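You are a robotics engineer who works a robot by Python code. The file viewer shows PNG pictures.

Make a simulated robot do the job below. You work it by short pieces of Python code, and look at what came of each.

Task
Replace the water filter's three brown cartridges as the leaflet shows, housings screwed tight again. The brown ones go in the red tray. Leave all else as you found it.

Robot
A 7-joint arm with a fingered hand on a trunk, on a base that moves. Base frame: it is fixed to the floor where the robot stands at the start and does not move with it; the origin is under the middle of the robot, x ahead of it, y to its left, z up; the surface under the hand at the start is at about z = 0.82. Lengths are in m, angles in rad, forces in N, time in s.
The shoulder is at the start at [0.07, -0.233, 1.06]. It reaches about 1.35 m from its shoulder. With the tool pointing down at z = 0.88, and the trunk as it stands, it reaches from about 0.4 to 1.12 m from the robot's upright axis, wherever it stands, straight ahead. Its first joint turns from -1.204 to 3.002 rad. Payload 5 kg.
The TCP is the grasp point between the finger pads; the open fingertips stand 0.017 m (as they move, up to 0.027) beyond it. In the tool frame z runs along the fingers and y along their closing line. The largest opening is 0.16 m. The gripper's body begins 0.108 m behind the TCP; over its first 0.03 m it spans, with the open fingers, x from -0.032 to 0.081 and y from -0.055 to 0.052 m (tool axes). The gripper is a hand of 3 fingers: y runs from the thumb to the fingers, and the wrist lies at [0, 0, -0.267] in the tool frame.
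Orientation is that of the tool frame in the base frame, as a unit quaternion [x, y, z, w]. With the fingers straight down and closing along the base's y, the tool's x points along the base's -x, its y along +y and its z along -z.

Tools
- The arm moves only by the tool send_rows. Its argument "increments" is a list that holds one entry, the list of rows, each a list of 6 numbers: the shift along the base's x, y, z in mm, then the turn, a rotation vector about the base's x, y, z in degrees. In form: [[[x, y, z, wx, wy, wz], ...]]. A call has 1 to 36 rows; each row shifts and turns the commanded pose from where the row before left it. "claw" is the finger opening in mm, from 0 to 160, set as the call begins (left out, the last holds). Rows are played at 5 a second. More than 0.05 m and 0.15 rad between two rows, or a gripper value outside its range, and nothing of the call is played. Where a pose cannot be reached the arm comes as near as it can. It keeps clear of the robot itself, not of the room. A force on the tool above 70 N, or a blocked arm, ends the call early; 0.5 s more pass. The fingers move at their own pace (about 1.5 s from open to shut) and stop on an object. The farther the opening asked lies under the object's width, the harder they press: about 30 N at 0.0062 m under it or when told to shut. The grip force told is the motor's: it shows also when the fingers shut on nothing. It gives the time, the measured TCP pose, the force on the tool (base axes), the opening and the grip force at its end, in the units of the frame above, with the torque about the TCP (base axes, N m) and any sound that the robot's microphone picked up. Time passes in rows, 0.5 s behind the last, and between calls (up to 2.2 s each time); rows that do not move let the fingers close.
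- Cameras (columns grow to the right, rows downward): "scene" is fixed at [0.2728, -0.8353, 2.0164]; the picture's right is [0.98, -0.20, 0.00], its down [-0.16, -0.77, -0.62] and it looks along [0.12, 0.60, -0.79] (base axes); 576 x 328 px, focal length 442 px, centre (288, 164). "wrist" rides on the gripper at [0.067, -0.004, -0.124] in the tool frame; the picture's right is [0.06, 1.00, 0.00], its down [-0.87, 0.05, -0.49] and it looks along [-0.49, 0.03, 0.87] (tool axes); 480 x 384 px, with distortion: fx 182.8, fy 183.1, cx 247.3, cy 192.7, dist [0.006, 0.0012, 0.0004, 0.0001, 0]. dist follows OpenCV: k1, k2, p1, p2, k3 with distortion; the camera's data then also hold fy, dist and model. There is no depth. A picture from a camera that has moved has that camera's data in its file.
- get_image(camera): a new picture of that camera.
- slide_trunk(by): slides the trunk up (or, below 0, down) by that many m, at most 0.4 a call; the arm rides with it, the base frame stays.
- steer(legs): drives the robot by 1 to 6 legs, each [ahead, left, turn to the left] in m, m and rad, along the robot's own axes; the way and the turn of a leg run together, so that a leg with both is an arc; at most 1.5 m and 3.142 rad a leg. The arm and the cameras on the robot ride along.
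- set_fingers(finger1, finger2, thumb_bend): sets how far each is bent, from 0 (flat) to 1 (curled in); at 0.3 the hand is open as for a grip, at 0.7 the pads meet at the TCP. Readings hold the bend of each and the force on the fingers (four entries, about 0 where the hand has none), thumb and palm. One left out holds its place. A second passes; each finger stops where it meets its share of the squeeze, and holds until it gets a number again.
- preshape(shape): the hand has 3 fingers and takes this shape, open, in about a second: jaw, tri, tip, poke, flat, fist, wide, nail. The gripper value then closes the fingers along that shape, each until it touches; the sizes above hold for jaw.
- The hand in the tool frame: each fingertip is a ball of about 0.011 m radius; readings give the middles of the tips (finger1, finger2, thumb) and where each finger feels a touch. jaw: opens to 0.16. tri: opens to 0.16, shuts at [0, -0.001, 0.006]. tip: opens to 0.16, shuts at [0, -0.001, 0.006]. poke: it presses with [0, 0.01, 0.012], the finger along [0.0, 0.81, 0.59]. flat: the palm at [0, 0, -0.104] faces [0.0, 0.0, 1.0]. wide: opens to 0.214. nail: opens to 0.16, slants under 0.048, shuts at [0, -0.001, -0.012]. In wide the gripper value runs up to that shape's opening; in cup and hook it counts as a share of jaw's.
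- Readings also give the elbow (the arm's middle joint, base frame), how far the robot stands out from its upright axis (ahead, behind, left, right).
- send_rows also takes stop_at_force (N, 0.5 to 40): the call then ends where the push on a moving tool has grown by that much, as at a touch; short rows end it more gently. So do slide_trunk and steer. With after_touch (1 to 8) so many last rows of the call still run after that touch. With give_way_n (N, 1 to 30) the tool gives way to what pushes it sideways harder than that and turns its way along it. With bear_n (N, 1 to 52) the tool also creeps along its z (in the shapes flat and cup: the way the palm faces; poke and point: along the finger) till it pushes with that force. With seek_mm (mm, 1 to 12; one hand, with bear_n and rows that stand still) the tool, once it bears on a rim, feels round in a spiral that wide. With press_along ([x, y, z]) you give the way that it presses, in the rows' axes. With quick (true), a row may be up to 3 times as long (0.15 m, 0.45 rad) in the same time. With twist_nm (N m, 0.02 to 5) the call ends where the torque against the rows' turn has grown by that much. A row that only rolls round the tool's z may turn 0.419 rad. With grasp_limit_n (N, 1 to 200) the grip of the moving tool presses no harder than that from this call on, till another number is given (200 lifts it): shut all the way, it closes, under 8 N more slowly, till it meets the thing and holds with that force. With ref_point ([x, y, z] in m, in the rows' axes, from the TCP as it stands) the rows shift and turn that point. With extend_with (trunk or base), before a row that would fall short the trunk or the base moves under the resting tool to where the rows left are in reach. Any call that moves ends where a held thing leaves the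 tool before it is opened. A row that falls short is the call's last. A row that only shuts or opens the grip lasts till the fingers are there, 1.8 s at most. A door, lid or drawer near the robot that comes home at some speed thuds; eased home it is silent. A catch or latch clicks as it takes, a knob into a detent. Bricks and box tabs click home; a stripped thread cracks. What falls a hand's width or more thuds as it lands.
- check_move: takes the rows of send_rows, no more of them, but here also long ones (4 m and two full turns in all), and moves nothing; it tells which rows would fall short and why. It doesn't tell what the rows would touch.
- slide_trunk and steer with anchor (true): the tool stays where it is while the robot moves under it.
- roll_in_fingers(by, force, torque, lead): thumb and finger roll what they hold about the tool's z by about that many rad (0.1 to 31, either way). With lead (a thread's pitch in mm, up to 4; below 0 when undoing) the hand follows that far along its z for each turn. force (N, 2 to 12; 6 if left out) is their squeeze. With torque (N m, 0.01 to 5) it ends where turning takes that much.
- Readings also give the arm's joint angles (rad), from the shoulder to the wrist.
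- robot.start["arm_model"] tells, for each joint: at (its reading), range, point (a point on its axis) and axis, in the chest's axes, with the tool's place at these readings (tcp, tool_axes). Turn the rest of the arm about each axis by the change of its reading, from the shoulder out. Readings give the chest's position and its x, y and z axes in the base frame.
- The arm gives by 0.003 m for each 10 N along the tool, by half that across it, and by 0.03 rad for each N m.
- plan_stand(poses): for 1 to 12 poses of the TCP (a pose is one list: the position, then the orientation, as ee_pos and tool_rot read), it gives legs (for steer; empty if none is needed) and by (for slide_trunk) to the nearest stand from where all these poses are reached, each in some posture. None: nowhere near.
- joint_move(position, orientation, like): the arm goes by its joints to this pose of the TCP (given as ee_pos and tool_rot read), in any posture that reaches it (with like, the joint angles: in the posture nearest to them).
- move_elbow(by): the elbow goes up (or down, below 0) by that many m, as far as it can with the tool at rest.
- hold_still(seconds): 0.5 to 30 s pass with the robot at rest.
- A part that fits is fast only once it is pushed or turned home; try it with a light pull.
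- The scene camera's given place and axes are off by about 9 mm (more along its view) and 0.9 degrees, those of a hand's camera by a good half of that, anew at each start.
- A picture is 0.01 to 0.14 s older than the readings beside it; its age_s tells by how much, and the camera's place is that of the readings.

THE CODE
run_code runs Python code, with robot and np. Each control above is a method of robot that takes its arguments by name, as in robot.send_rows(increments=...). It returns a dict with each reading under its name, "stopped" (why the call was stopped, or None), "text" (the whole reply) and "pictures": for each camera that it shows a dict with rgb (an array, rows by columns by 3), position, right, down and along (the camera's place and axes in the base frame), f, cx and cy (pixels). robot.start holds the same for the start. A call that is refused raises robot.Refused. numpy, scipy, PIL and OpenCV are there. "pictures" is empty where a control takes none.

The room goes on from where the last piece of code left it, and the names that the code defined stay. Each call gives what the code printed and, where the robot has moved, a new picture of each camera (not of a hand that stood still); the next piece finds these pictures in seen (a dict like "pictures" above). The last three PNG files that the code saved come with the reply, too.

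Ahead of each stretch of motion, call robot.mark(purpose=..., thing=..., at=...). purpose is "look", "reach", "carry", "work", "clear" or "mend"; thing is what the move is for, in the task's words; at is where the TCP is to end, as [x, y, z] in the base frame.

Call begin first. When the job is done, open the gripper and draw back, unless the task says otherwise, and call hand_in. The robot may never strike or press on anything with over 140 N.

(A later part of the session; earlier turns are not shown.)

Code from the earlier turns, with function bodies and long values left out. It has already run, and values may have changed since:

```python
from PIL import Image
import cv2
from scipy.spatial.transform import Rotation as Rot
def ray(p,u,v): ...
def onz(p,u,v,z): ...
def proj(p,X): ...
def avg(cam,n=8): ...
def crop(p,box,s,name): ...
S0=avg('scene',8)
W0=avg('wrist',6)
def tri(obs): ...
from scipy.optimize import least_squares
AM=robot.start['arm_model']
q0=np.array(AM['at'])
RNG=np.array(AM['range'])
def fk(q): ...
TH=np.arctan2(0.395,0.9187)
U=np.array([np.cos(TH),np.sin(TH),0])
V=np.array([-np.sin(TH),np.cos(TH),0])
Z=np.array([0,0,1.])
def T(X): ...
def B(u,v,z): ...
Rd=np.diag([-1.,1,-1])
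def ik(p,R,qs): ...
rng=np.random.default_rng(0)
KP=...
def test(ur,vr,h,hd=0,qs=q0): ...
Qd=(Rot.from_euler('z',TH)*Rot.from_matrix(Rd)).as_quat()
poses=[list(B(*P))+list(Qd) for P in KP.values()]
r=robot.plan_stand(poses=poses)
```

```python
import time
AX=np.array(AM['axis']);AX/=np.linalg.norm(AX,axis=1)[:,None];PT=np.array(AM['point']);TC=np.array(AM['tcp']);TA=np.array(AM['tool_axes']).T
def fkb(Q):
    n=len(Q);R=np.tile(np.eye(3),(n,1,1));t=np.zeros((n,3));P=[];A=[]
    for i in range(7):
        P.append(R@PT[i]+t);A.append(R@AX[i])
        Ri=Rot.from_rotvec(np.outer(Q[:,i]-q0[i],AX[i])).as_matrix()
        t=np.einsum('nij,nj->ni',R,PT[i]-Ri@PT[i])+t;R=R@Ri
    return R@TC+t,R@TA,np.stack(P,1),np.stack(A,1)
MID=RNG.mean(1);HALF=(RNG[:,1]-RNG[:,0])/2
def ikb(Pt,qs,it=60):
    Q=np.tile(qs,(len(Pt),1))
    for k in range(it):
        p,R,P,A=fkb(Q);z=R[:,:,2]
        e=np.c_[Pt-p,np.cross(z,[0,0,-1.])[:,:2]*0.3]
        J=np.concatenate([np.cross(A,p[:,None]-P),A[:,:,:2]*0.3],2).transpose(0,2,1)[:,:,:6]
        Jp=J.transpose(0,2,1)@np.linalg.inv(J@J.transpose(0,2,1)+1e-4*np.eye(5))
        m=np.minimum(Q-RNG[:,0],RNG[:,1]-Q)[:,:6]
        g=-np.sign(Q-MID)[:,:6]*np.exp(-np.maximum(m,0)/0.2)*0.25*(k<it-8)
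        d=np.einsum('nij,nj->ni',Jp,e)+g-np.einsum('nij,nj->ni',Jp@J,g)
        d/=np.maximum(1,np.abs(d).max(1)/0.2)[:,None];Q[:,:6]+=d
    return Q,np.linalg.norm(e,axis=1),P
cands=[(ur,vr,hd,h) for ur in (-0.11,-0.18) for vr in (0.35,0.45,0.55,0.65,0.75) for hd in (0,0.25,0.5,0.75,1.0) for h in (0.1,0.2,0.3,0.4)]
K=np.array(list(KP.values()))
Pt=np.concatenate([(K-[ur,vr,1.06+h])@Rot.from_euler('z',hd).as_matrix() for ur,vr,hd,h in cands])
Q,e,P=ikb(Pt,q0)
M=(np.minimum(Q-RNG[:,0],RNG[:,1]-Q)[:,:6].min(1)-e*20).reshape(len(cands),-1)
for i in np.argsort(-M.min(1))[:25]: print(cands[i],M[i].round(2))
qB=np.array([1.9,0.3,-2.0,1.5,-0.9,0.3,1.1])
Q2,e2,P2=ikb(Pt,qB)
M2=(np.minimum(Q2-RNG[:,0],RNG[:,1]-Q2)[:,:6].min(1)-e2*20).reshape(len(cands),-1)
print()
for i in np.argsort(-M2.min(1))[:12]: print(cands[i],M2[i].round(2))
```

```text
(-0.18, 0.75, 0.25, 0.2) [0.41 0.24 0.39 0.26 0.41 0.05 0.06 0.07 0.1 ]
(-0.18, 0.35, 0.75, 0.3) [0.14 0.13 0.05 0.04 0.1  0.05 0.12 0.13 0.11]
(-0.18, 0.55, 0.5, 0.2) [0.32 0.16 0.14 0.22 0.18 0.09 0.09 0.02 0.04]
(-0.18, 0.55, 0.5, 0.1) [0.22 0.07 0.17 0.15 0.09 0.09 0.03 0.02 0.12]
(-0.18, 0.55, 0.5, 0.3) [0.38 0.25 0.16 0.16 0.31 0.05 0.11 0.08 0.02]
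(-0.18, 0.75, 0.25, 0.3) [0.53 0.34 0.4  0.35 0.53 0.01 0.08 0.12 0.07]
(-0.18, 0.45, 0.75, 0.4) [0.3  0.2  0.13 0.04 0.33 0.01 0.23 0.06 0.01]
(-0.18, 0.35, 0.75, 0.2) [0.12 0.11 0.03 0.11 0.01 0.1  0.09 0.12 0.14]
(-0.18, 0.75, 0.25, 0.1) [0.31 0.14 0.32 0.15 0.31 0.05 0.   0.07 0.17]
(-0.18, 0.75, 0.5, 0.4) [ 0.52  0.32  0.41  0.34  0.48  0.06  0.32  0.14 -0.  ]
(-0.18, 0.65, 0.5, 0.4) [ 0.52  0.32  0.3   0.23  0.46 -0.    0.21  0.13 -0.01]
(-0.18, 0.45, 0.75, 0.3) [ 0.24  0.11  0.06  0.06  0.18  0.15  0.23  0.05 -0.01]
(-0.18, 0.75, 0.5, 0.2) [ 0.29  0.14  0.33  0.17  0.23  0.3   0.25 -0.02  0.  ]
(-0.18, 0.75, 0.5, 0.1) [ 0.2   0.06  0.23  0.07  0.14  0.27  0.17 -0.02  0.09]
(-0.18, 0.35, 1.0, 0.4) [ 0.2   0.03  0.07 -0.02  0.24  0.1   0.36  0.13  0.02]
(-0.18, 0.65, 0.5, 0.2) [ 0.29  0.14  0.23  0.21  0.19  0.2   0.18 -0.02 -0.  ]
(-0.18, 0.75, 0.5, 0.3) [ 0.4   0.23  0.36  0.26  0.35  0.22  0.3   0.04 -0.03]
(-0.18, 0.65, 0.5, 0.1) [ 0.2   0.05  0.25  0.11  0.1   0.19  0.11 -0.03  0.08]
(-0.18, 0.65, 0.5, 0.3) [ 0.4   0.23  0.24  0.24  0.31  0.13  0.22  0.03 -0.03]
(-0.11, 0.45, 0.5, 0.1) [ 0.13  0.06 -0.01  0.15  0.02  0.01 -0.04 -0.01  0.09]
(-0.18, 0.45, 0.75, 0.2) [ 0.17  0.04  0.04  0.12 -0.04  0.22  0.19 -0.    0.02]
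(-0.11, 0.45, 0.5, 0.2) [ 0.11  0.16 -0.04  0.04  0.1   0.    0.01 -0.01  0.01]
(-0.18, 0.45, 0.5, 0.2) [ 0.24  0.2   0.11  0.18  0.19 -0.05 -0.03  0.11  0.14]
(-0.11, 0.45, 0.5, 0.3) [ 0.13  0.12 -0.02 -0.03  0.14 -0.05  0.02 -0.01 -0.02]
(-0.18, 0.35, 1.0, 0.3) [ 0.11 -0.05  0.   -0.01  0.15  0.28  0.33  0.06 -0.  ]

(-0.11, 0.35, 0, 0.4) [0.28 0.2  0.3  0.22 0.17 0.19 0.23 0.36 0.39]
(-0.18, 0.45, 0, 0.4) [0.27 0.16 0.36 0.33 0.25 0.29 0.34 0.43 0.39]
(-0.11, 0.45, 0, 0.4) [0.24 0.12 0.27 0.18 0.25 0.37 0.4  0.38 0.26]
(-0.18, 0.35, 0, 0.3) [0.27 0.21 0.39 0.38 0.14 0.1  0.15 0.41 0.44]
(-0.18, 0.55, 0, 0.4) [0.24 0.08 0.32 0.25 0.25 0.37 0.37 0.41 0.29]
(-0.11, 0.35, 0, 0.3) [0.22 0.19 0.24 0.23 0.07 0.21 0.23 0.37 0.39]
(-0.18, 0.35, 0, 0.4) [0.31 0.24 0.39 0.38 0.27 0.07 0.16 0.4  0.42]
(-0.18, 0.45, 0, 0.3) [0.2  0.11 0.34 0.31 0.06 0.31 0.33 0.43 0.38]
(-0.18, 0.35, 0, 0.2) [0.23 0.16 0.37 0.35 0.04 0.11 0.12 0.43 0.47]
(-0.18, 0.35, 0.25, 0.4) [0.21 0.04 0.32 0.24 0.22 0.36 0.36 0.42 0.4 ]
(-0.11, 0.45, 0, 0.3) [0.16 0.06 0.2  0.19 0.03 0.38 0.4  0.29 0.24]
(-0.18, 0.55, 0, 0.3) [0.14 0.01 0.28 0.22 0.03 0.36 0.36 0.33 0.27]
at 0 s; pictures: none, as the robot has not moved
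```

```python
cands=[(ur,vr,hd,h) for ur in (-0.2,-0.24,-0.28,-0.32) for vr in (0.3,0.4,0.5,0.6,0.7) for hd in (0.2,0.35,0.5,0.65,0.8) for h in (0.15,0.25,0.35)]
Pt=np.concatenate([(K-[ur,vr,1.06+h])@Rot.from_euler('z',hd).as_matrix() for ur,vr,hd,h in cands])
Q,e,P=ikb(Pt,q0)
M=(np.minimum(Q-RNG[:,0],RNG[:,1]-Q)[:,:6].min(1)-e*20).reshape(len(cands),-1)
for i in np.argsort(-M.min(1))[:25]: print(cands[i],M[i].round(2))
i=np.argmax(M.min(1));ur,vr,hd,h=cands[i]
print(Q.reshape(len(cands),-1,7)[i].round(2))
print(P.reshape(len(cands),-1,7,3)[i][:,3]@Rot.from_euler('z',-hd).as_matrix()+[ur,vr,1.06+h])
im=cv2.resize(S0['rgb'],None,fx=2,fy=2)
for (u,v) in [(-0.25,0.4),(-0.25,0.7)]:
    for a in np.linspace(0,6.28,40):
        x=proj(S0,B(u+0.28*np.cos(a),v+0.28*np.sin(a),0))*2;cv2.circle(im,tuple(int(k) for k in x),2,(255,0,0),-1)
Image.fromarray(im).save('a.png')
```

```text
(-0.32, 0.7, 0.65, 0.25) [0.39 0.23 0.41 0.24 0.33 0.22 0.26 0.25 0.23]
(-0.32, 0.7, 0.8, 0.35) [0.4  0.23 0.43 0.24 0.34 0.23 0.43 0.28 0.19]
(-0.32, 0.5, 0.8, 0.25) [0.31 0.15 0.37 0.25 0.17 0.18 0.22 0.24 0.23]
(-0.28, 0.6, 0.65, 0.25) [0.35 0.19 0.37 0.25 0.24 0.19 0.21 0.17 0.15]
(-0.28, 0.7, 0.65, 0.25) [0.35 0.19 0.38 0.22 0.28 0.29 0.28 0.16 0.14]
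(-0.32, 0.7, 0.8, 0.25) [0.29 0.14 0.31 0.16 0.23 0.42 0.34 0.21 0.2 ]
(-0.32, 0.7, 0.65, 0.15) [0.29 0.14 0.31 0.15 0.23 0.26 0.18 0.23 0.28]
(-0.32, 0.6, 0.65, 0.25) [0.39 0.22 0.44 0.27 0.29 0.13 0.18 0.25 0.24]
(-0.28, 0.7, 0.5, 0.25) [0.44 0.26 0.45 0.28 0.39 0.13 0.17 0.21 0.19]
(-0.32, 0.6, 0.8, 0.25) [0.28 0.13 0.36 0.2  0.19 0.29 0.3  0.2  0.19]
(-0.28, 0.7, 0.65, 0.35) [0.46 0.28 0.5  0.31 0.4  0.13 0.34 0.23 0.14]
(-0.32, 0.6, 0.8, 0.35) [0.39 0.21 0.47 0.29 0.32 0.13 0.35 0.27 0.19]
(-0.28, 0.4, 0.8, 0.25) [0.32 0.16 0.24 0.28 0.14 0.12 0.15 0.24 0.22]
(-0.24, 0.5, 0.65, 0.25) [0.34 0.18 0.22 0.25 0.19 0.13 0.15 0.13 0.12]
(-0.32, 0.6, 0.65, 0.15) [0.29 0.13 0.34 0.17 0.19 0.17 0.11 0.23 0.29]
(-0.28, 0.5, 0.8, 0.25) [0.26 0.11 0.28 0.23 0.13 0.23 0.25 0.16 0.14]
(-0.28, 0.7, 0.5, 0.15) [0.33 0.16 0.35 0.18 0.28 0.15 0.11 0.18 0.24]
(-0.28, 0.7, 0.8, 0.35) [0.35 0.17 0.38 0.2  0.3  0.31 0.44 0.2  0.11]
(-0.28, 0.7, 0.65, 0.15) [0.25 0.1  0.28 0.12 0.17 0.3  0.2  0.14 0.2 ]
(-0.24, 0.7, 0.5, 0.25) [0.4  0.23 0.4  0.26 0.34 0.18 0.2  0.12 0.1 ]
(-0.28, 0.6, 0.65, 0.15) [0.25 0.1  0.32 0.16 0.13 0.21 0.15 0.14 0.2 ]
(-0.28, 0.6, 0.8, 0.35) [0.34 0.16 0.39 0.26 0.3  0.18 0.38 0.19 0.1 ]
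(-0.24, 0.7, 0.5, 0.15) [0.3  0.14 0.33 0.17 0.23 0.2  0.14 0.1  0.16]
(-0.24, 0.4, 0.8, 0.25) [0.28 0.13 0.15 0.19 0.09 0.16 0.18 0.16 0.14]
(-0.28, 0.5, 0.65, 0.25) [0.38 0.21 0.3  0.29 0.24 0.09 0.12 0.22 0.2 ]
[[ 0.47  2.17 -1.24  1.64 -0.86  0.49  0.81]
 [ 0.39  2.34 -1.07  1.6  -1.01  0.69  0.81]
 [ 0.37  2.15 -0.93  1.96 -0.92  0.33  0.81]
 [ 0.39  2.32 -0.76  1.92 -1.09  0.56  0.81]
 [ 0.7   2.24 -1.65  1.61 -0.74  0.47  0.81]
 [-0.93  2.3   0.24  1.37 -0.82  0.56  0.81]
 [-0.67  2.31  0.21  1.44 -1.04  0.63  0.81]
 [-0.17  2.04 -0.28  2.27 -0.93  0.09  0.81]
 [ 0.1   2.19 -0.26  2.28 -1.05  0.38  0.81]]
[[ 0.0674  0.1027  1.5762]
 [ 0.0309  0.1472  1.6604]
 [ 0.0994  0.1236  1.5856]
 [ 0.038   0.1514  1.6621]
 [-0.0137  0.0645  1.5542]
 [ 0.3809  0.4274  1.5116]
 [ 0.3298  0.3949  1.5941]
 [ 0.2372  0.2037  1.5496]
 [ 0.1523  0.195   1.6362]]
at 0 s; pictures: a.png
```

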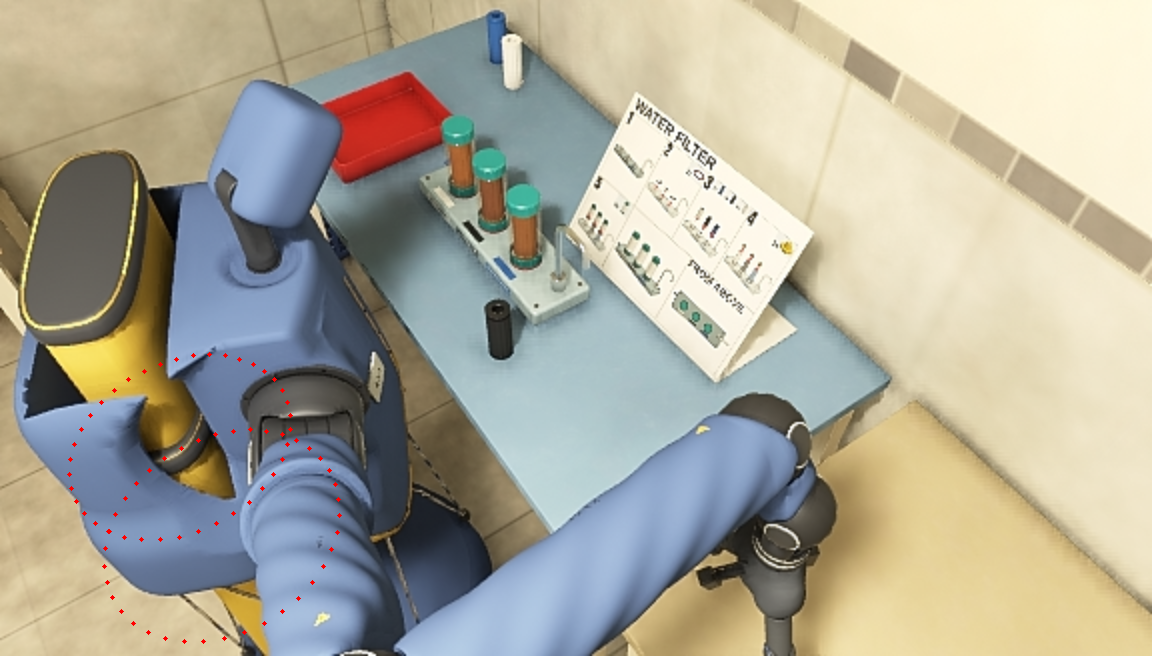

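```python
def show(r,keys=('stopped','time_s','ee_pos','wrist_force','wrist_torque','grip_width','gripper_force','finger forces','joint angles')):
    global last
    last=r
    t=[l for l in r['text'].split('\n') if not l.startswith(('chest','trunk travel','stands out','bend','shape','fingertips','elbow','tool_rot','ee_pos'))]
    print('TCP(table)',T(r['ee_pos']),'|',' | '.join(t))
def leg_to(cur,tgt):
    d=Rot.from_euler('z',-cur[2]).as_matrix()[:2,:2]@(np.array(tgt[:2])-cur[:2]);th=tgt[2]-cur[2]
    if abs(th)<1e-4: return [d[0],d[1],0]
    Vm=np.array([[np.sin(th),-(1-np.cos(th))],[1-np.cos(th),np.sin(th)]])/th
    w=np.linalg.solve(Vm,d);return [float(w[0]),float(w[1]),float(th)]
robot.mark(purpose='look',thing='leaflet',at=list(B(0.43,-0.18,1.24)))
r=robot.slide_trunk(by=0.27);show(r)
tg=B(-0.14,0.31,0)
L=leg_to(np.array(r['robot x, y, heading']),[tg[0],tg[1],TH]);print(L,tg)
r=robot.steer(legs=[L]);show(r)
```

```text
TCP(table) [ 0.333  -0.6728  1.2441] | time_s: 3.9 | wrist_force: [0.2, 0.5, 0.0] | wrist_torque: [-0.02, -0.02, 0.0] | grip_width: 0.1601 | gripper_force: 0.0 | finger forces: [0.0, 0.1, 0.2, 0.0, 0.0, 0.0] | joint angles: [-0.187, 2.258, 0.318, 2.1, -1.246, 0.602, 0.81] | robot x, y, heading: [0.003, 0.0006, -0.001]
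[-0.20423645204061194, 0.2772291863174685, 0.407060393534206] [-0.2511  0.2295  0.    ]
TCP(table) [ 0.427  -0.1791  1.2419] | time_s: 6.2 | wrist_force: [-0.1, 0.1, -1.6] | wrist_torque: [0.0, 0.01, -0.02] | grip_width: 0.1602 | gripper_force: 0.1 | finger forces: [0.0, 0.1, 0.0, 0.0, 0.0, 0.0] | joint angles: [-0.188, 2.258, 0.314, 2.096, -1.248, 0.602, 0.806] | robot x, y, heading: [-0.2581, 0.2253, 0.41]
at 6 s; pictures: scene, wrist
```

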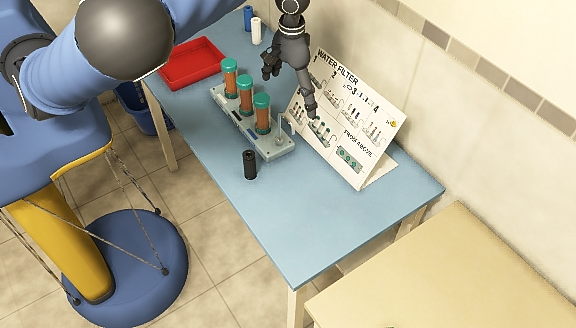

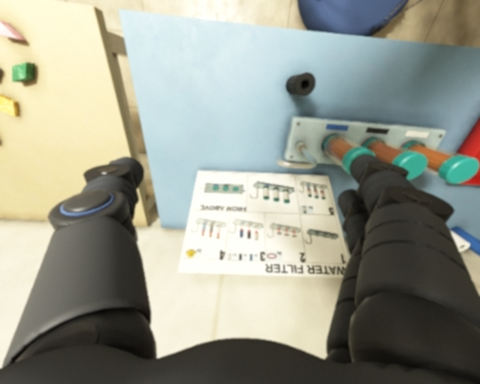

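```python
W1=avg('wrist',6);S1=avg('scene',4)
def crop180(p,box,s,name):
    im=Image.fromarray(p['rgb']).crop(box)
    im.resize((int(im.width*s),int(im.height*s)),Image.BICUBIC).rotate(180).save(name)
crop180(W1,(170,160,360,285),6,'a.png')
crop(W1,(270,60,480,260),5,'b.png')
print(tri([(W1,198,170.5),(S0,358.3,191)]))
print(tri([(W1,178,272),(S0,406.5,116.5)]))
print(tri([(W1,305,84),(S0,248.8,154.5)]))
for a,b in [((198,170.5),(358.3,191)),((178,272),(406.5,116.5)),((305,84),(248.8,154.5)),((462,170.5),(229,63.2))]:
    X,e=tri([(W1,*a),(S0,*b)]);print(T(X),e)
```

```text
(array([ 0.6713, -0.0652,  0.8117]), [0.0075, 0.0075])
(array([ 0.7985, -0.0059,  1.0816]), [0.0074, 0.0074])
(array([0.3316, 0.0855, 0.8953]), [0.0044, 0.0044])
[ 0.591  -0.3251  0.8117] [0.0075, 0.0075]
[ 0.7312 -0.3208  1.0816] [0.0074, 0.0074]
[ 0.3384 -0.0524  0.8953] [0.0044, 0.0044]
[0.4984 0.3547 0.9364] [0.0085, 0.0085]
at 6 s; pictures: a.png, b.png
```

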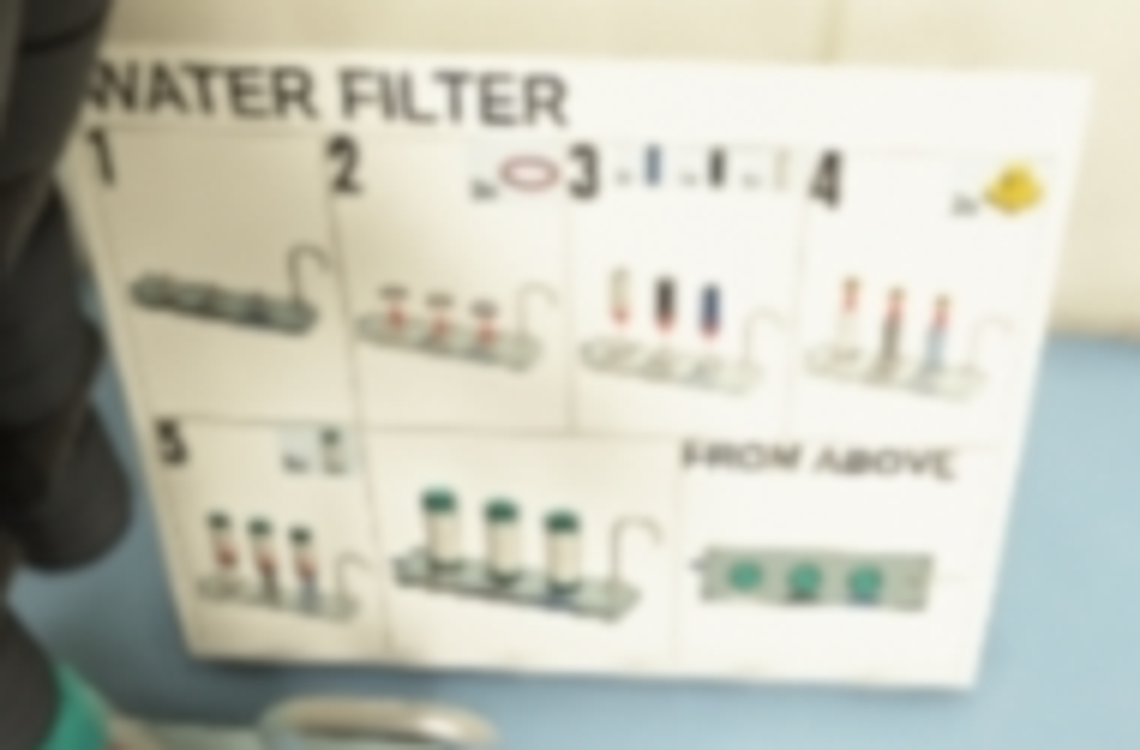

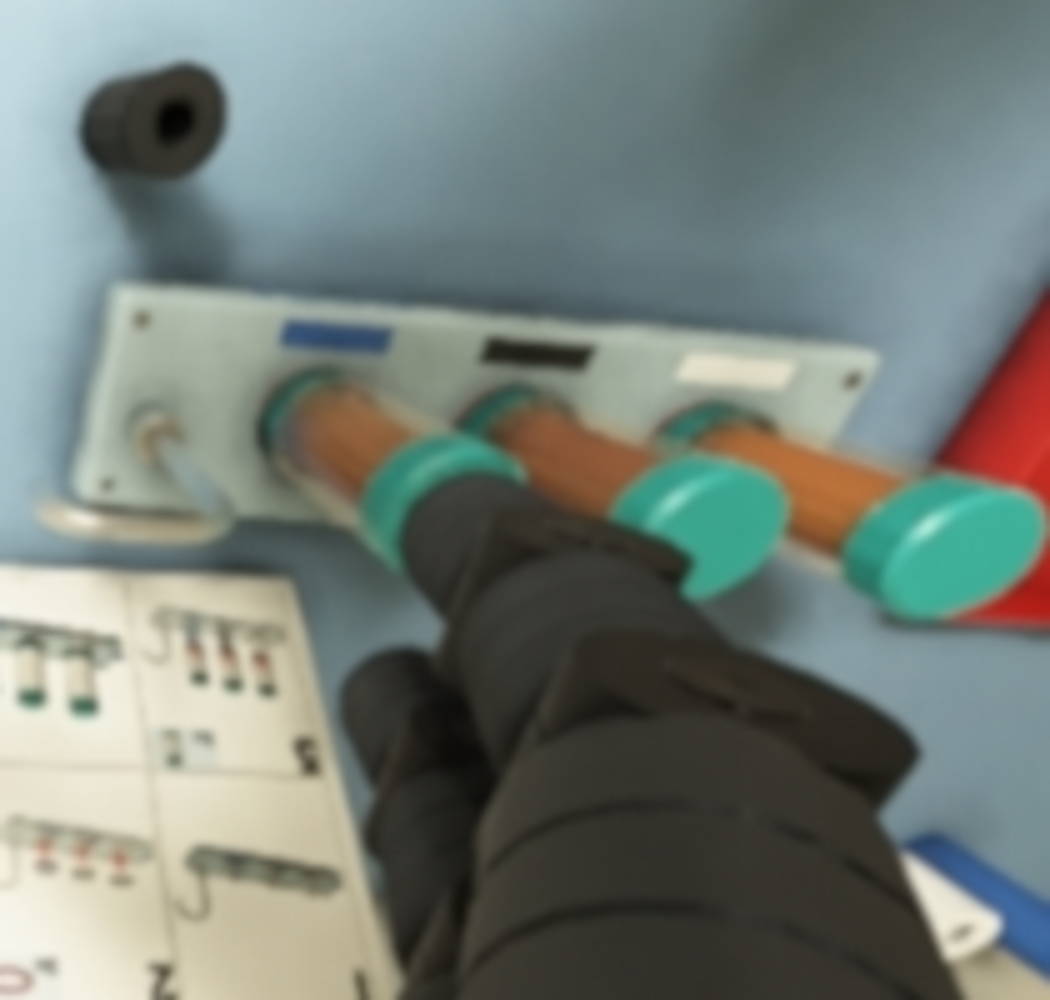

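```python
VIEWS={}
def snap(name,n=5):
    p=avg('wrist',n);r=robot.get_image(camera='wrist')
    p['ee']=np.array(r.get('ee_pos',last['ee_pos']));p['q']=np.array(r.get('tool_rot',last['tool_rot']));VIEWS[name]=p;return p
W1=snap('W1')
print(robot.get_image(camera='wrist').keys())
robot.mark(purpose='reach',thing='housing of the white stage',at=list(B(0.46,0.58,1.24)))
tg=B(-0.28,0.63,0)
L=leg_to(np.array(last['robot x, y, heading']),[tg[0],tg[1],TH+0.65]);print(L,tg)
r=robot.steer(legs=[L]);show(r)
W2=snap('W2');S2=avg('scene',4)
crop(W2,(0,0,480,384),2.5,'a.png')
```

```text
dict_keys(['stopped', 'text', 'taken', 'pictures'])
[-0.02215542336056754, 0.3525175695310833, 0.6460603935342062] [-0.5061  0.4682  0.    ]
TCP(table) [0.5108 0.2011 1.2427] | time_s: 12.0 | wrist_force: [0.3, -0.2, -0.5] | wrist_torque: [-0.01, 0.02, 0.01] | grip_width: 0.1602 | gripper_force: 0.0 | finger forces: [0.0, 0.0, 0.0, 0.0, 0.0, 0.0] | joint angles: [-0.187, 2.258, 0.316, 2.1, -1.248, 0.602, 0.808] | robot x, y, heading: [-0.3587, 0.3641, 0.731] | stops so far: 1 | stopped in leg 1: the robot was blocked (the scanner: something stands in the base's way); the commanded pose is now the measured one
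at 12 s; pictures: scene, wrist, a.png
```

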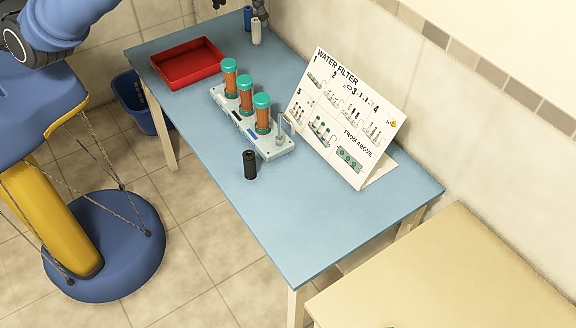

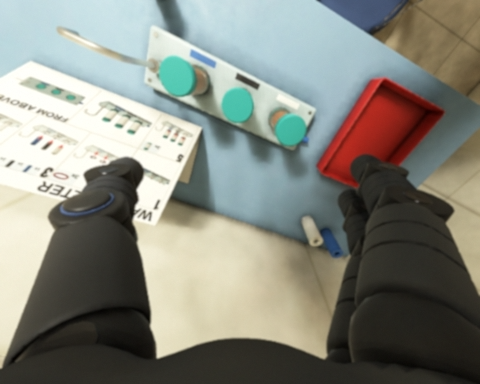

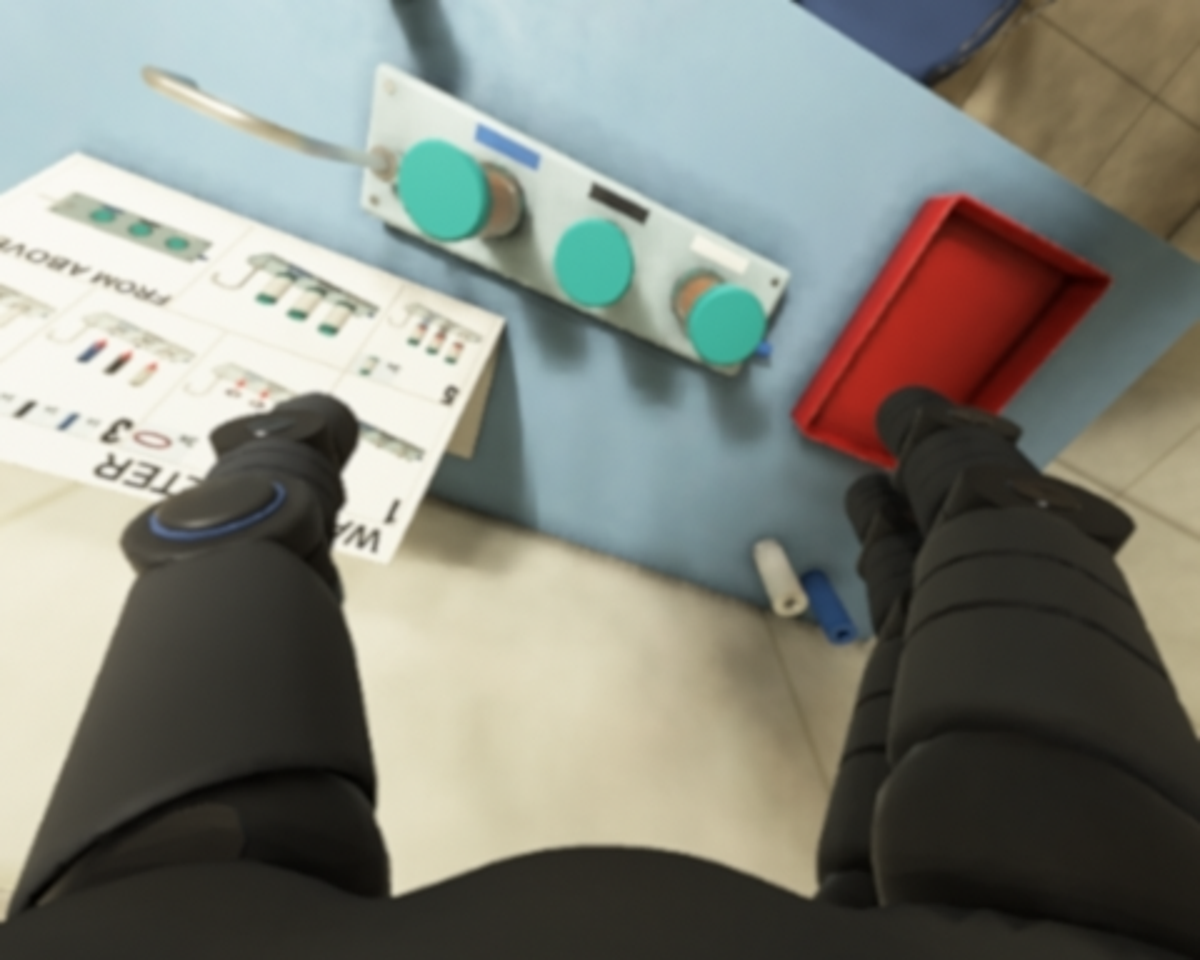

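```python
print(r['text'])
ims=[Image.fromarray(s['rgb']).crop((0,0,180,328)).resize((540,984),Image.BICUBIC) for s in (S0,S1,S2)]
o=Image.new('RGB',(1620,984));[o.paste(m,(540*i,0)) for i,m in enumerate(ims)];o.save('a.png')
print(T([-0.3587,0.3641,0]))
```

```text
time_s: 12.0
ee_pos: [0.3898, 0.3865, 1.2427]
tool_rot: [-0.357, 0.934, 0.0, -0.001]
wrist_force: [0.3, -0.2, -0.5]
wrist_torque: [-0.01, 0.02, 0.01]
grip_width: 0.1602
gripper_force: 0.0
shape: jaw
bend: [0.3, 0.3, 0.3]
finger forces: [0.0, 0.0, 0.0, 0.0, 0.0, 0.0]
fingertips: [[0.0158, 0.0894, 0.0065], [-0.015, 0.0904, 0.006], [-0.0002, -0.0918, 0.0051]]
joint angles: [-0.187, 2.258, 0.316, 2.1, -1.248, 0.602, 0.808]
elbow: [0.21, -0.0076, 1.6816]
trunk travel left (down, up): [-0.719, 0.221]
robot x, y, heading: [-0.3587, 0.3641, 0.731]
stands out: [0.635, 0.28, 0.28, 0.77]
chest position: [-0.353, 0.3638, 1.3288]
chest axes: [[0.7436, 0.6686, -0.0026], [-0.6686, 0.7436, 0.0052], [0.0054, -0.0021, 1.0]]
stops so far: 1
stopped in leg 1: the robot was blocked (the scanner: something stands in the base's way); the commanded pose is now the measured one
[-0.1857  0.4762  0.    ]
at 12 s; pictures: a.png
```

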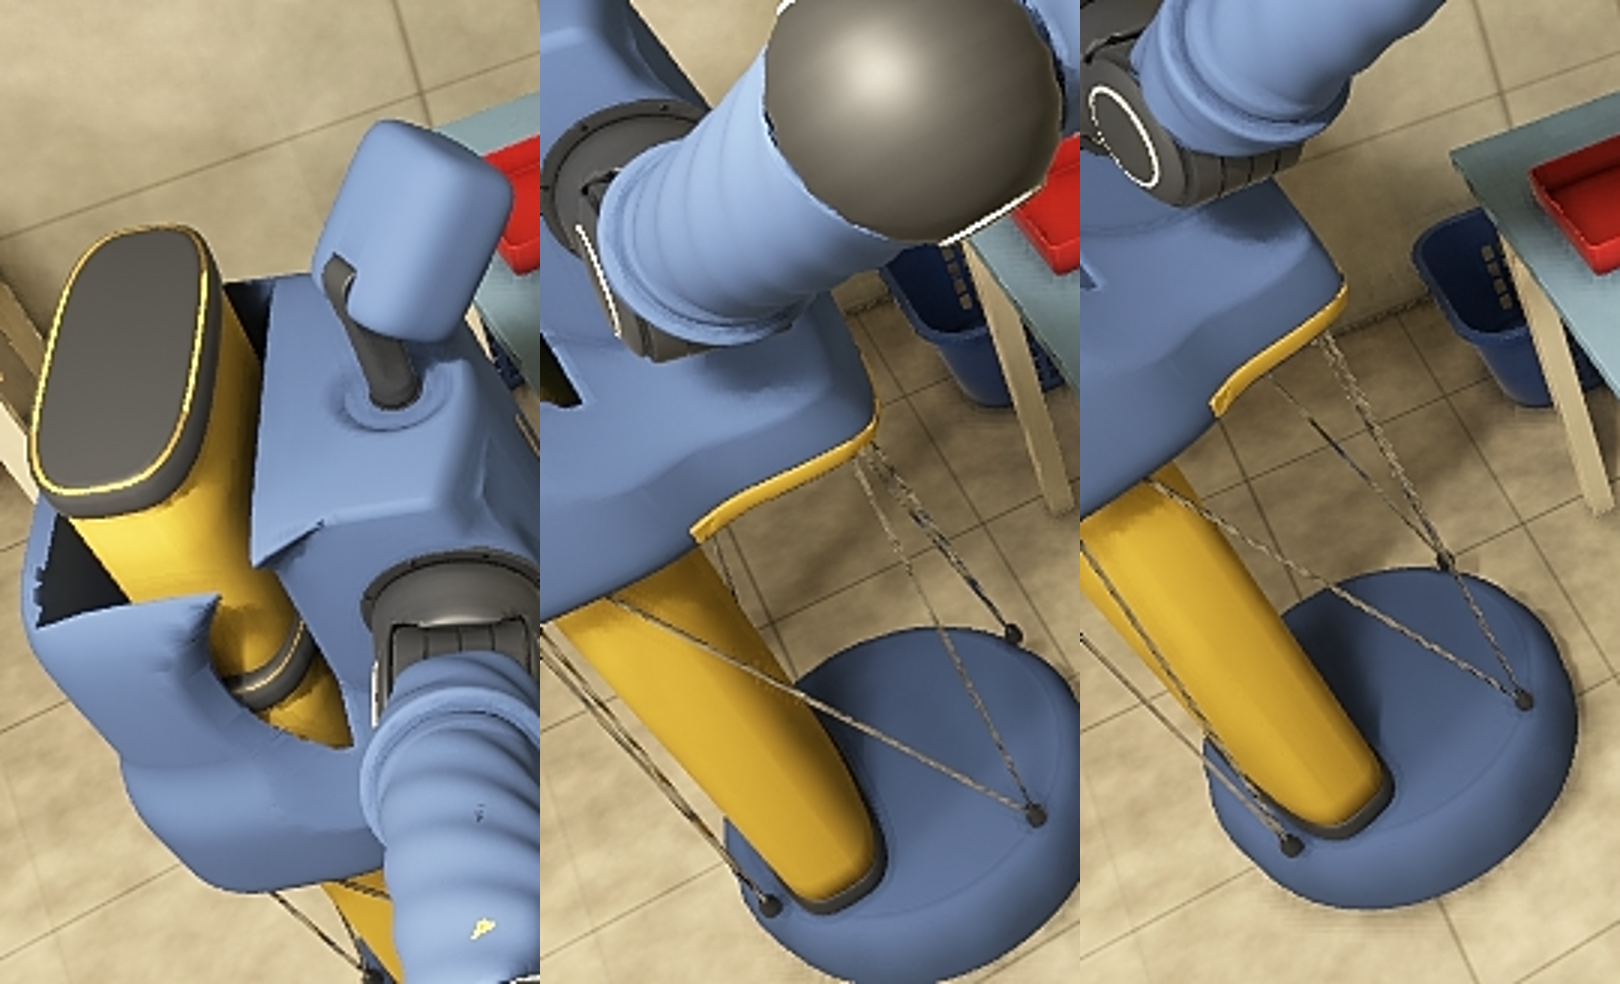

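```python
def Rtool(yaw,tilt=0,tdir=0):
    # yaw: turn about z from the table-aligned downward pose; tilt: fingers lean toward table direction tdir
    R=Rot.from_euler('z',TH+yaw)*Rot.from_matrix(Rd)
    if tilt:
        d=np.cos(tdir)*U+np.sin(tdir)*V
        R=Rot.from_rotvec(np.cross(-Z,d)*tilt)*R
    return R
def cur(): return np.array(last['ee_pos']),Rot.from_quat(last['tool_rot'])
def chk(wps):
    p,R=cur();rows=[]
    for P,Rn in wps:
        P=B(*P);rows.append(list((P-p)*1000)+list(np.degrees((Rn*R.inv()).as_rotvec())));p,R=P,Rn
    r=robot.check_move(increments=[rows]);print(r['text']);return r
R0=Rtool(0.3)
chk([((0.45,0.27,1.0),R0),((0.45,0.27,1.17),R0),((0.45,0.48,1.1),R0),((0.45,0.48,0.94),R0),((0.33,0.48,0.94),R0),((0.7,0.5,1.1),R0),((0.71,0.51,0.94),R0),((0.73,0.6,0.94),R0),((0.73,0.6,1.1),R0),((0.45,0.05,1.17),R0),((0.31,-0.09,0.94),R0)])
KP=dict(c3=(0.45,0.05,1.0),c3u=(0.45,0.05,1.15),c1=(0.45,0.27,1.0),c1u=(0.45,0.27,1.15),blk=(0.31,-0.09,0.94),wht=(0.71,0.51,0.94),blu=(0.73,0.6,0.94),bluu=(0.7,0.6,1.1),tray=(0.46,0.49,0.94),tray2=(0.34,0.49,0.94),trayu=(0.38,0.49,1.1))
K=np.array(list(KP.values()))
cands=[(-0.186,0.476,hd,h) for hd in (0.325,0.45,0.55,0.65,0.75,0.85) for h in (0.15,0.27,0.35)]
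Pt=np.concatenate([(K-[ur,vr,1.06+h])@Rot.from_euler('z',hd).as_matrix() for ur,vr,hd,h in cands])
print(list(KP))
for qs in (q0,qB):
    Q,e,P=ikb(Pt,qs,150)
    M=(np.minimum(Q-RNG[:,0],RNG[:,1]-Q)[:,:6].min(1)-e*20).reshape(len(cands),-1)
    for i in range(len(cands)): print(cands[i][2:],M[i].round(2))
```

```text
would fall short: row 7, 8, 9, 10 (row 7: joint 1, 2 at its end (1 is at the shoulder); short by 0.07 m and 0.0 rad; another posture of the arm reaches the last pose; with extend_with the robot looks for a place from which the rows are in reach)
fingertips at the last pose, as now bent (base frame): [[0.249, 0.098, 0.936], [0.272, 0.117, 0.936], [0.379, -0.031, 0.937]]
['c3', 'c3u', 'c1', 'c1u', 'blk', 'wht', 'blu', 'bluu', 'tray', 'tray2', 'trayu']
(0.325, 0.15) [ 0.33  0.23  0.21  0.23  0.24 -0.08 -0.25 -0.25  0.07  0.06  0.09]
(0.325, 0.27) [ 0.32  0.34  0.21  0.22  0.27 -0.12 -0.29 -0.22  0.02 -0.01  0.08]
(0.325, 0.35) [ 0.36  0.32  0.24  0.2   0.32 -0.14 -0.3  -0.23 -0.04 -0.1   0.05]
(0.45, 0.15) [ 0.3   0.19  0.16  0.25  0.21  0.07 -0.07 -0.09  0.19  0.01  0.15]
(0.45, 0.27) [ 0.3   0.31  0.16  0.17  0.26  0.04 -0.11 -0.04  0.14  0.05  0.09]
(0.45, 0.35) [ 0.33  0.29  0.2   0.15  0.31 -0.03 -0.13 -0.05  0.06  0.02  0.09]
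(0.55, 0.15) [ 0.28  0.15  0.13  0.22  0.11  0.17  0.05  0.03  0.2  -0.04  0.1 ]
(0.55, 0.27) [0.28 0.26 0.13 0.14 0.24 0.15 0.03 0.07 0.24 0.   0.04]
(0.55, 0.35) [ 0.31  0.27  0.17  0.12  0.32  0.05 -0.05  0.07  0.13  0.07  0.04]
(0.65, 0.15) [ 0.21  0.09  0.1   0.19  0.01  0.26  0.15  0.11  0.16 -0.09  0.06]
(0.65, 0.27) [ 0.27  0.19  0.1   0.11  0.17  0.24  0.13  0.16  0.19 -0.04 -0.  ]
(0.65, 0.35) [ 0.3   0.26  0.14  0.09  0.32  0.12  0.03  0.17  0.21  0.03 -0.  ]
(0.75, 0.15) [ 0.13  0.02  0.08  0.17 -0.1   0.34  0.24  0.18  0.12 -0.13  0.02]
(0.75, 0.27) [ 0.24  0.11  0.08  0.09  0.24  0.36  0.22  0.25  0.15 -0.08 -0.05]
(0.75, 0.35) [ 0.3   0.17  0.12  0.07  0.34  0.21  0.1   0.26  0.21 -0.01 -0.04]
(0.85, 0.15) [ 0.04 -0.09  0.06  0.11  0.22  0.4   0.33  0.23  0.08 -0.17 -0.02]
(0.85, 0.27) [ 0.14  0.02  0.07  0.07  0.32  0.47  0.33  0.32  0.12 -0.12 -0.08]
(0.85, 0.35) [ 0.25  0.07  0.11  0.06  0.37  0.34  0.19  0.36  0.18 -0.04 -0.08]
(0.325, 0.15) [-0.41 -0.62  0.07 -0.01  0.24  0.29  0.31  0.26  0.32  0.07  0.21]
(0.325, 0.27) [-0.13 -0.46  0.14  0.06  0.27  0.33  0.34  0.31  0.34  0.11  0.16]
(0.325, 0.35) [ 0.03 -0.3   0.2   0.1   0.32  0.36  0.36  0.33  0.36  0.18  0.16]
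(0.45, 0.15) [ 0.3  -0.8  -0.13 -0.3   0.21  0.24  0.27  0.21  0.26  0.01  0.15]
(0.45, 0.27) [ 0.3   0.31  0.01 -0.17  0.26  0.3   0.32  0.27  0.29  0.05  0.09]
(0.45, 0.35) [ 0.33  0.29  0.1  -0.08  0.32  0.34  0.35  0.3   0.32  0.12  0.09]
(0.55, 0.15) [ 0.28  0.15 -0.34 -0.52  0.11  0.2   0.24  0.17  0.2  -0.04  0.1 ]
(0.55, 0.27) [ 0.28  0.26 -0.15 -0.38  0.24  0.27  0.3   0.23  0.25  0.    0.04]
(0.55, 0.35) [ 0.31  0.27  0.01 -0.27  0.32  0.32  0.34  0.26  0.29  0.07  0.05]
(0.65, 0.15) [ 0.21  0.09  0.1  -0.7   0.01  0.14  0.2   0.11  0.12 -0.09  0.06]
(0.65, 0.27) [ 0.27  0.19  0.1   0.11  0.17  0.23  0.27  0.18  0.19 -0.04 -0.01]
(0.65, 0.35) [ 0.3   0.26  0.14  0.09  0.32  0.29  0.32  0.22  0.25  0.03 -0.  ]
(0.75, 0.15) [ 0.13  0.02  0.08 -0.79 -0.11  0.07  0.14  0.04  0.01 -0.14 -0.08]
(0.75, 0.27) [ 0.24  0.11  0.08  0.09  0.23  0.17  0.23  0.12  0.11 -0.09 -0.05]
(0.75, 0.35) [ 0.3   0.17  0.12  0.07  0.34  0.25  0.29  0.17  0.2  -0.01 -0.05]
(0.85, 0.15) [ 0.04 -0.09  0.06  0.11  0.22 -0.06  0.07 -0.08 -0.19 -0.19 -0.3 ]
(0.85, 0.27) [ 0.14  0.02  0.07  0.07  0.32  0.1   0.18  0.04  0.01 -0.13 -0.17]
(0.85, 0.35) [ 0.25  0.07  0.11  0.06  0.37  0.21  0.26  0.1   0.15 -0.05 -0.09]
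at 12 s; pictures: scene, wrist
```

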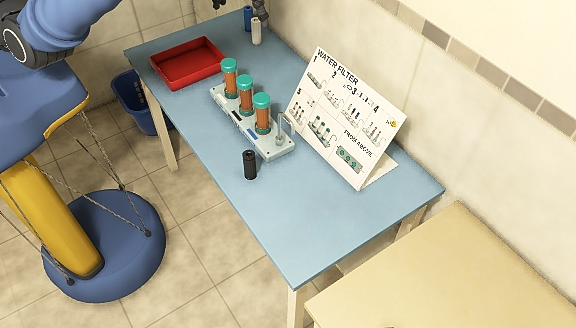

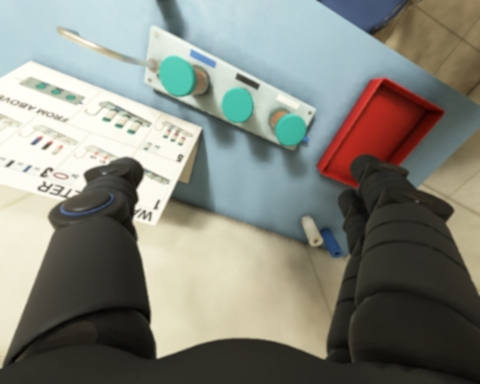

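```python
robot.mark(purpose='reach',thing='housing of the white stage',at=list(B(0.56,0.39,1.24)))
tg=B(-0.18,0.466,0)
L=leg_to(np.array(last['robot x, y, heading']),[tg[0],tg[1],TH+0.61]);print(L,tg)
r=robot.steer(legs=[L]);show(r)
W3=snap('W3');S3=avg('scene',4)
crop(W3,(0,0,480,384),2.5,'a.png')
```

```text
[0.0005175568609472288, -0.011699947728108432, 0.2850603935342061] [-0.3494  0.357   0.    ]
TCP(table) [0.5689 0.398  1.2434] | time_s: 13.8 | wrist_force: [0.5, 0.9, 0.5] | wrist_torque: [-0.01, -0.01, 0.04] | grip_width: 0.1602 | gripper_force: 0.1 | finger forces: [0.0, 0.0, 0.1, 0.0, 0.0, 0.1] | joint angles: [-0.187, 2.26, 0.318, 2.1, -1.248, 0.604, 0.808] | robot x, y, heading: [-0.3495, 0.3617, 1.012] | stops so far: 1
at 14 s; pictures: scene, wrist, a.png
```

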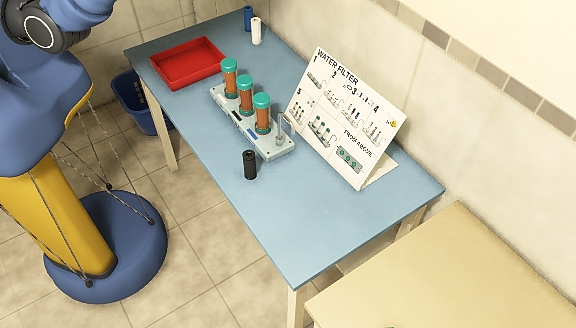

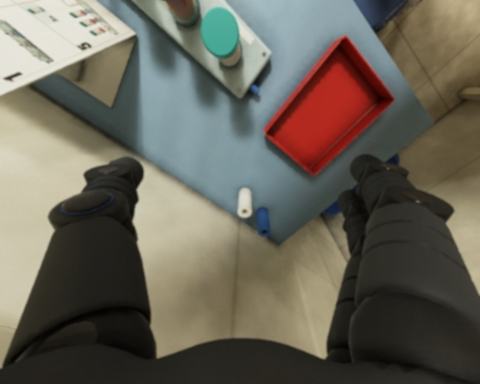

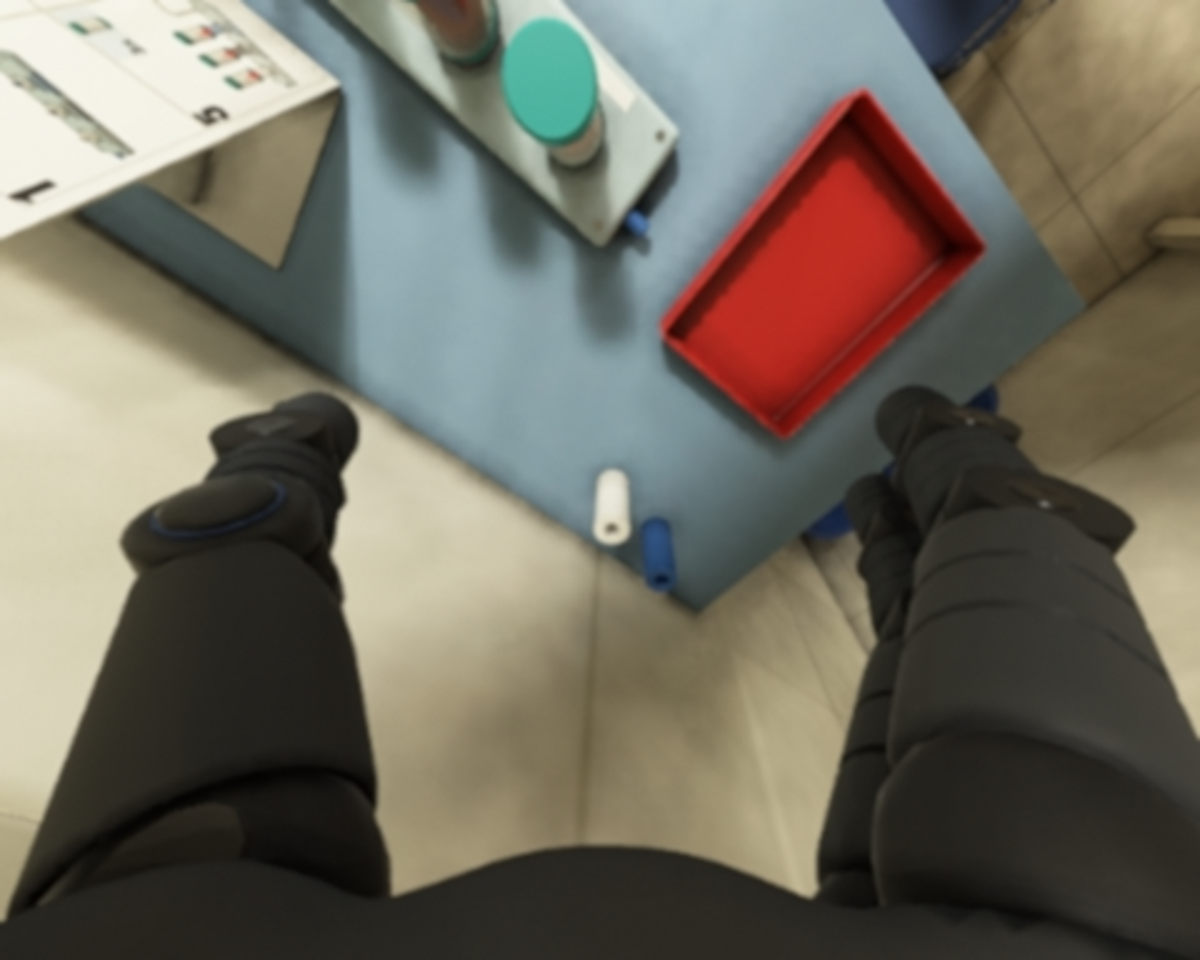

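```python
VIEWS['S']=S3
OBS={
'scrFR':{'W1':(298.2,123.8),'W2':(156,35),'S':(268.1,152.9)},
'scrBR':{'W1':(291.2,156.8),'W2':(149.4,80),'S':(290,142)},
'scrFL':{'W1':(440.5,136.2),'W2':(310.2,113),'W3':(264,54),'S':(213.9,88.9)},
'scrBL':{'W2':(292.5,146),'W3':(238.6,90)},
'lblB':{'W1':(337.3,127.4),'W2':(203,58.6),'S':(252.5,134.1)},
'lblK':{'W1':(377.5,130.8),'W2':(247.5,81),'S':(236.7,115.6)},
'lblW':{'W1':(417.3,134),'W2':(287.8,102),'S':(222,98.7)},
'leafBL':{'W1':(328.5,175.7),'W2':(202,127),'W3':(136.5,35.5)},
'leafBR':{'W1':(198,170.5),'W2':(31.5,61),'S':(358.3,191)},
'leafTL':{'W2':(155.3,225),'S':(318,45.7)},
'leafTR':{'W1':(178,272),'S':(406.8,116.5)},
'leafFoot':{'W2':(188,183),'W3':(112,107)},
'trayA':{'W2':(317,166),'W3':(264.5,133.5)},
'trayB':{'W2':(382,77.5),'W3':(345.5,35.5),'S':(169,83)},
'trayC':{'W2':(445,112),'W3':(394.5,98.5),'S':(149.5,55.5)},
'trayD':{'W3':(313.5,175.5),'S':(204.5,35.5)},
'whT':{'W1':(462.5,246.5),'W2':(316,241),'W3':(244.8,211),'S':(256,19.7)},
'blT':{'W2':(337.3,253.5),'W3':(264,231.5),'S':(248.2,7.5)},
'bkT':{'W1':(305,84),'S':(248.8,154.5)},
'tabFR':{'W1':(119.5,9.5),'S':(294,289)},
'tabFL':{'W3':(434.5,124),'S':(123.5,50.5)},
}
def montage(items,name,h=12,s=8,ncol=7):
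    tiles=[]
    for lab,p,(u,v) in items:
        M=np.array([[1/s,0,u-h],[0,1/s,v-h]],float)
        t=cv2.warpAffine(p['rgb'],M,(2*h*s,2*h*s),flags=cv2.INTER_CUBIC|cv2.WARP_INVERSE_MAP).copy()
        c=h*s;cv2.drawMarker(t,(c,c),(255,0,255),cv2.MARKER_CROSS,14,1);cv2.putText(t,lab,(2,14),0,0.5,(255,255,0),1);tiles.append(t)
    while len(tiles)%ncol: tiles.append(tiles[0]*0)
    Image.fromarray(np.vstack([np.hstack(tiles[i:i+ncol]) for i in range(0,len(tiles),ncol)])).save(name)
# picked coordinates are in edge convention; shift to pixel-centre convention
for k in OBS:
    for w in OBS[k]: OBS[k][w]=tuple(np.array(OBS[k][w])-0.5)
montage([(k+' '+w,VIEWS[w],OBS[k][w]) for k in OBS for w in OBS[k]],'a.png',h=10,s=8,ncol=9)
```

```text
at 14 s; pictures: a.png
```

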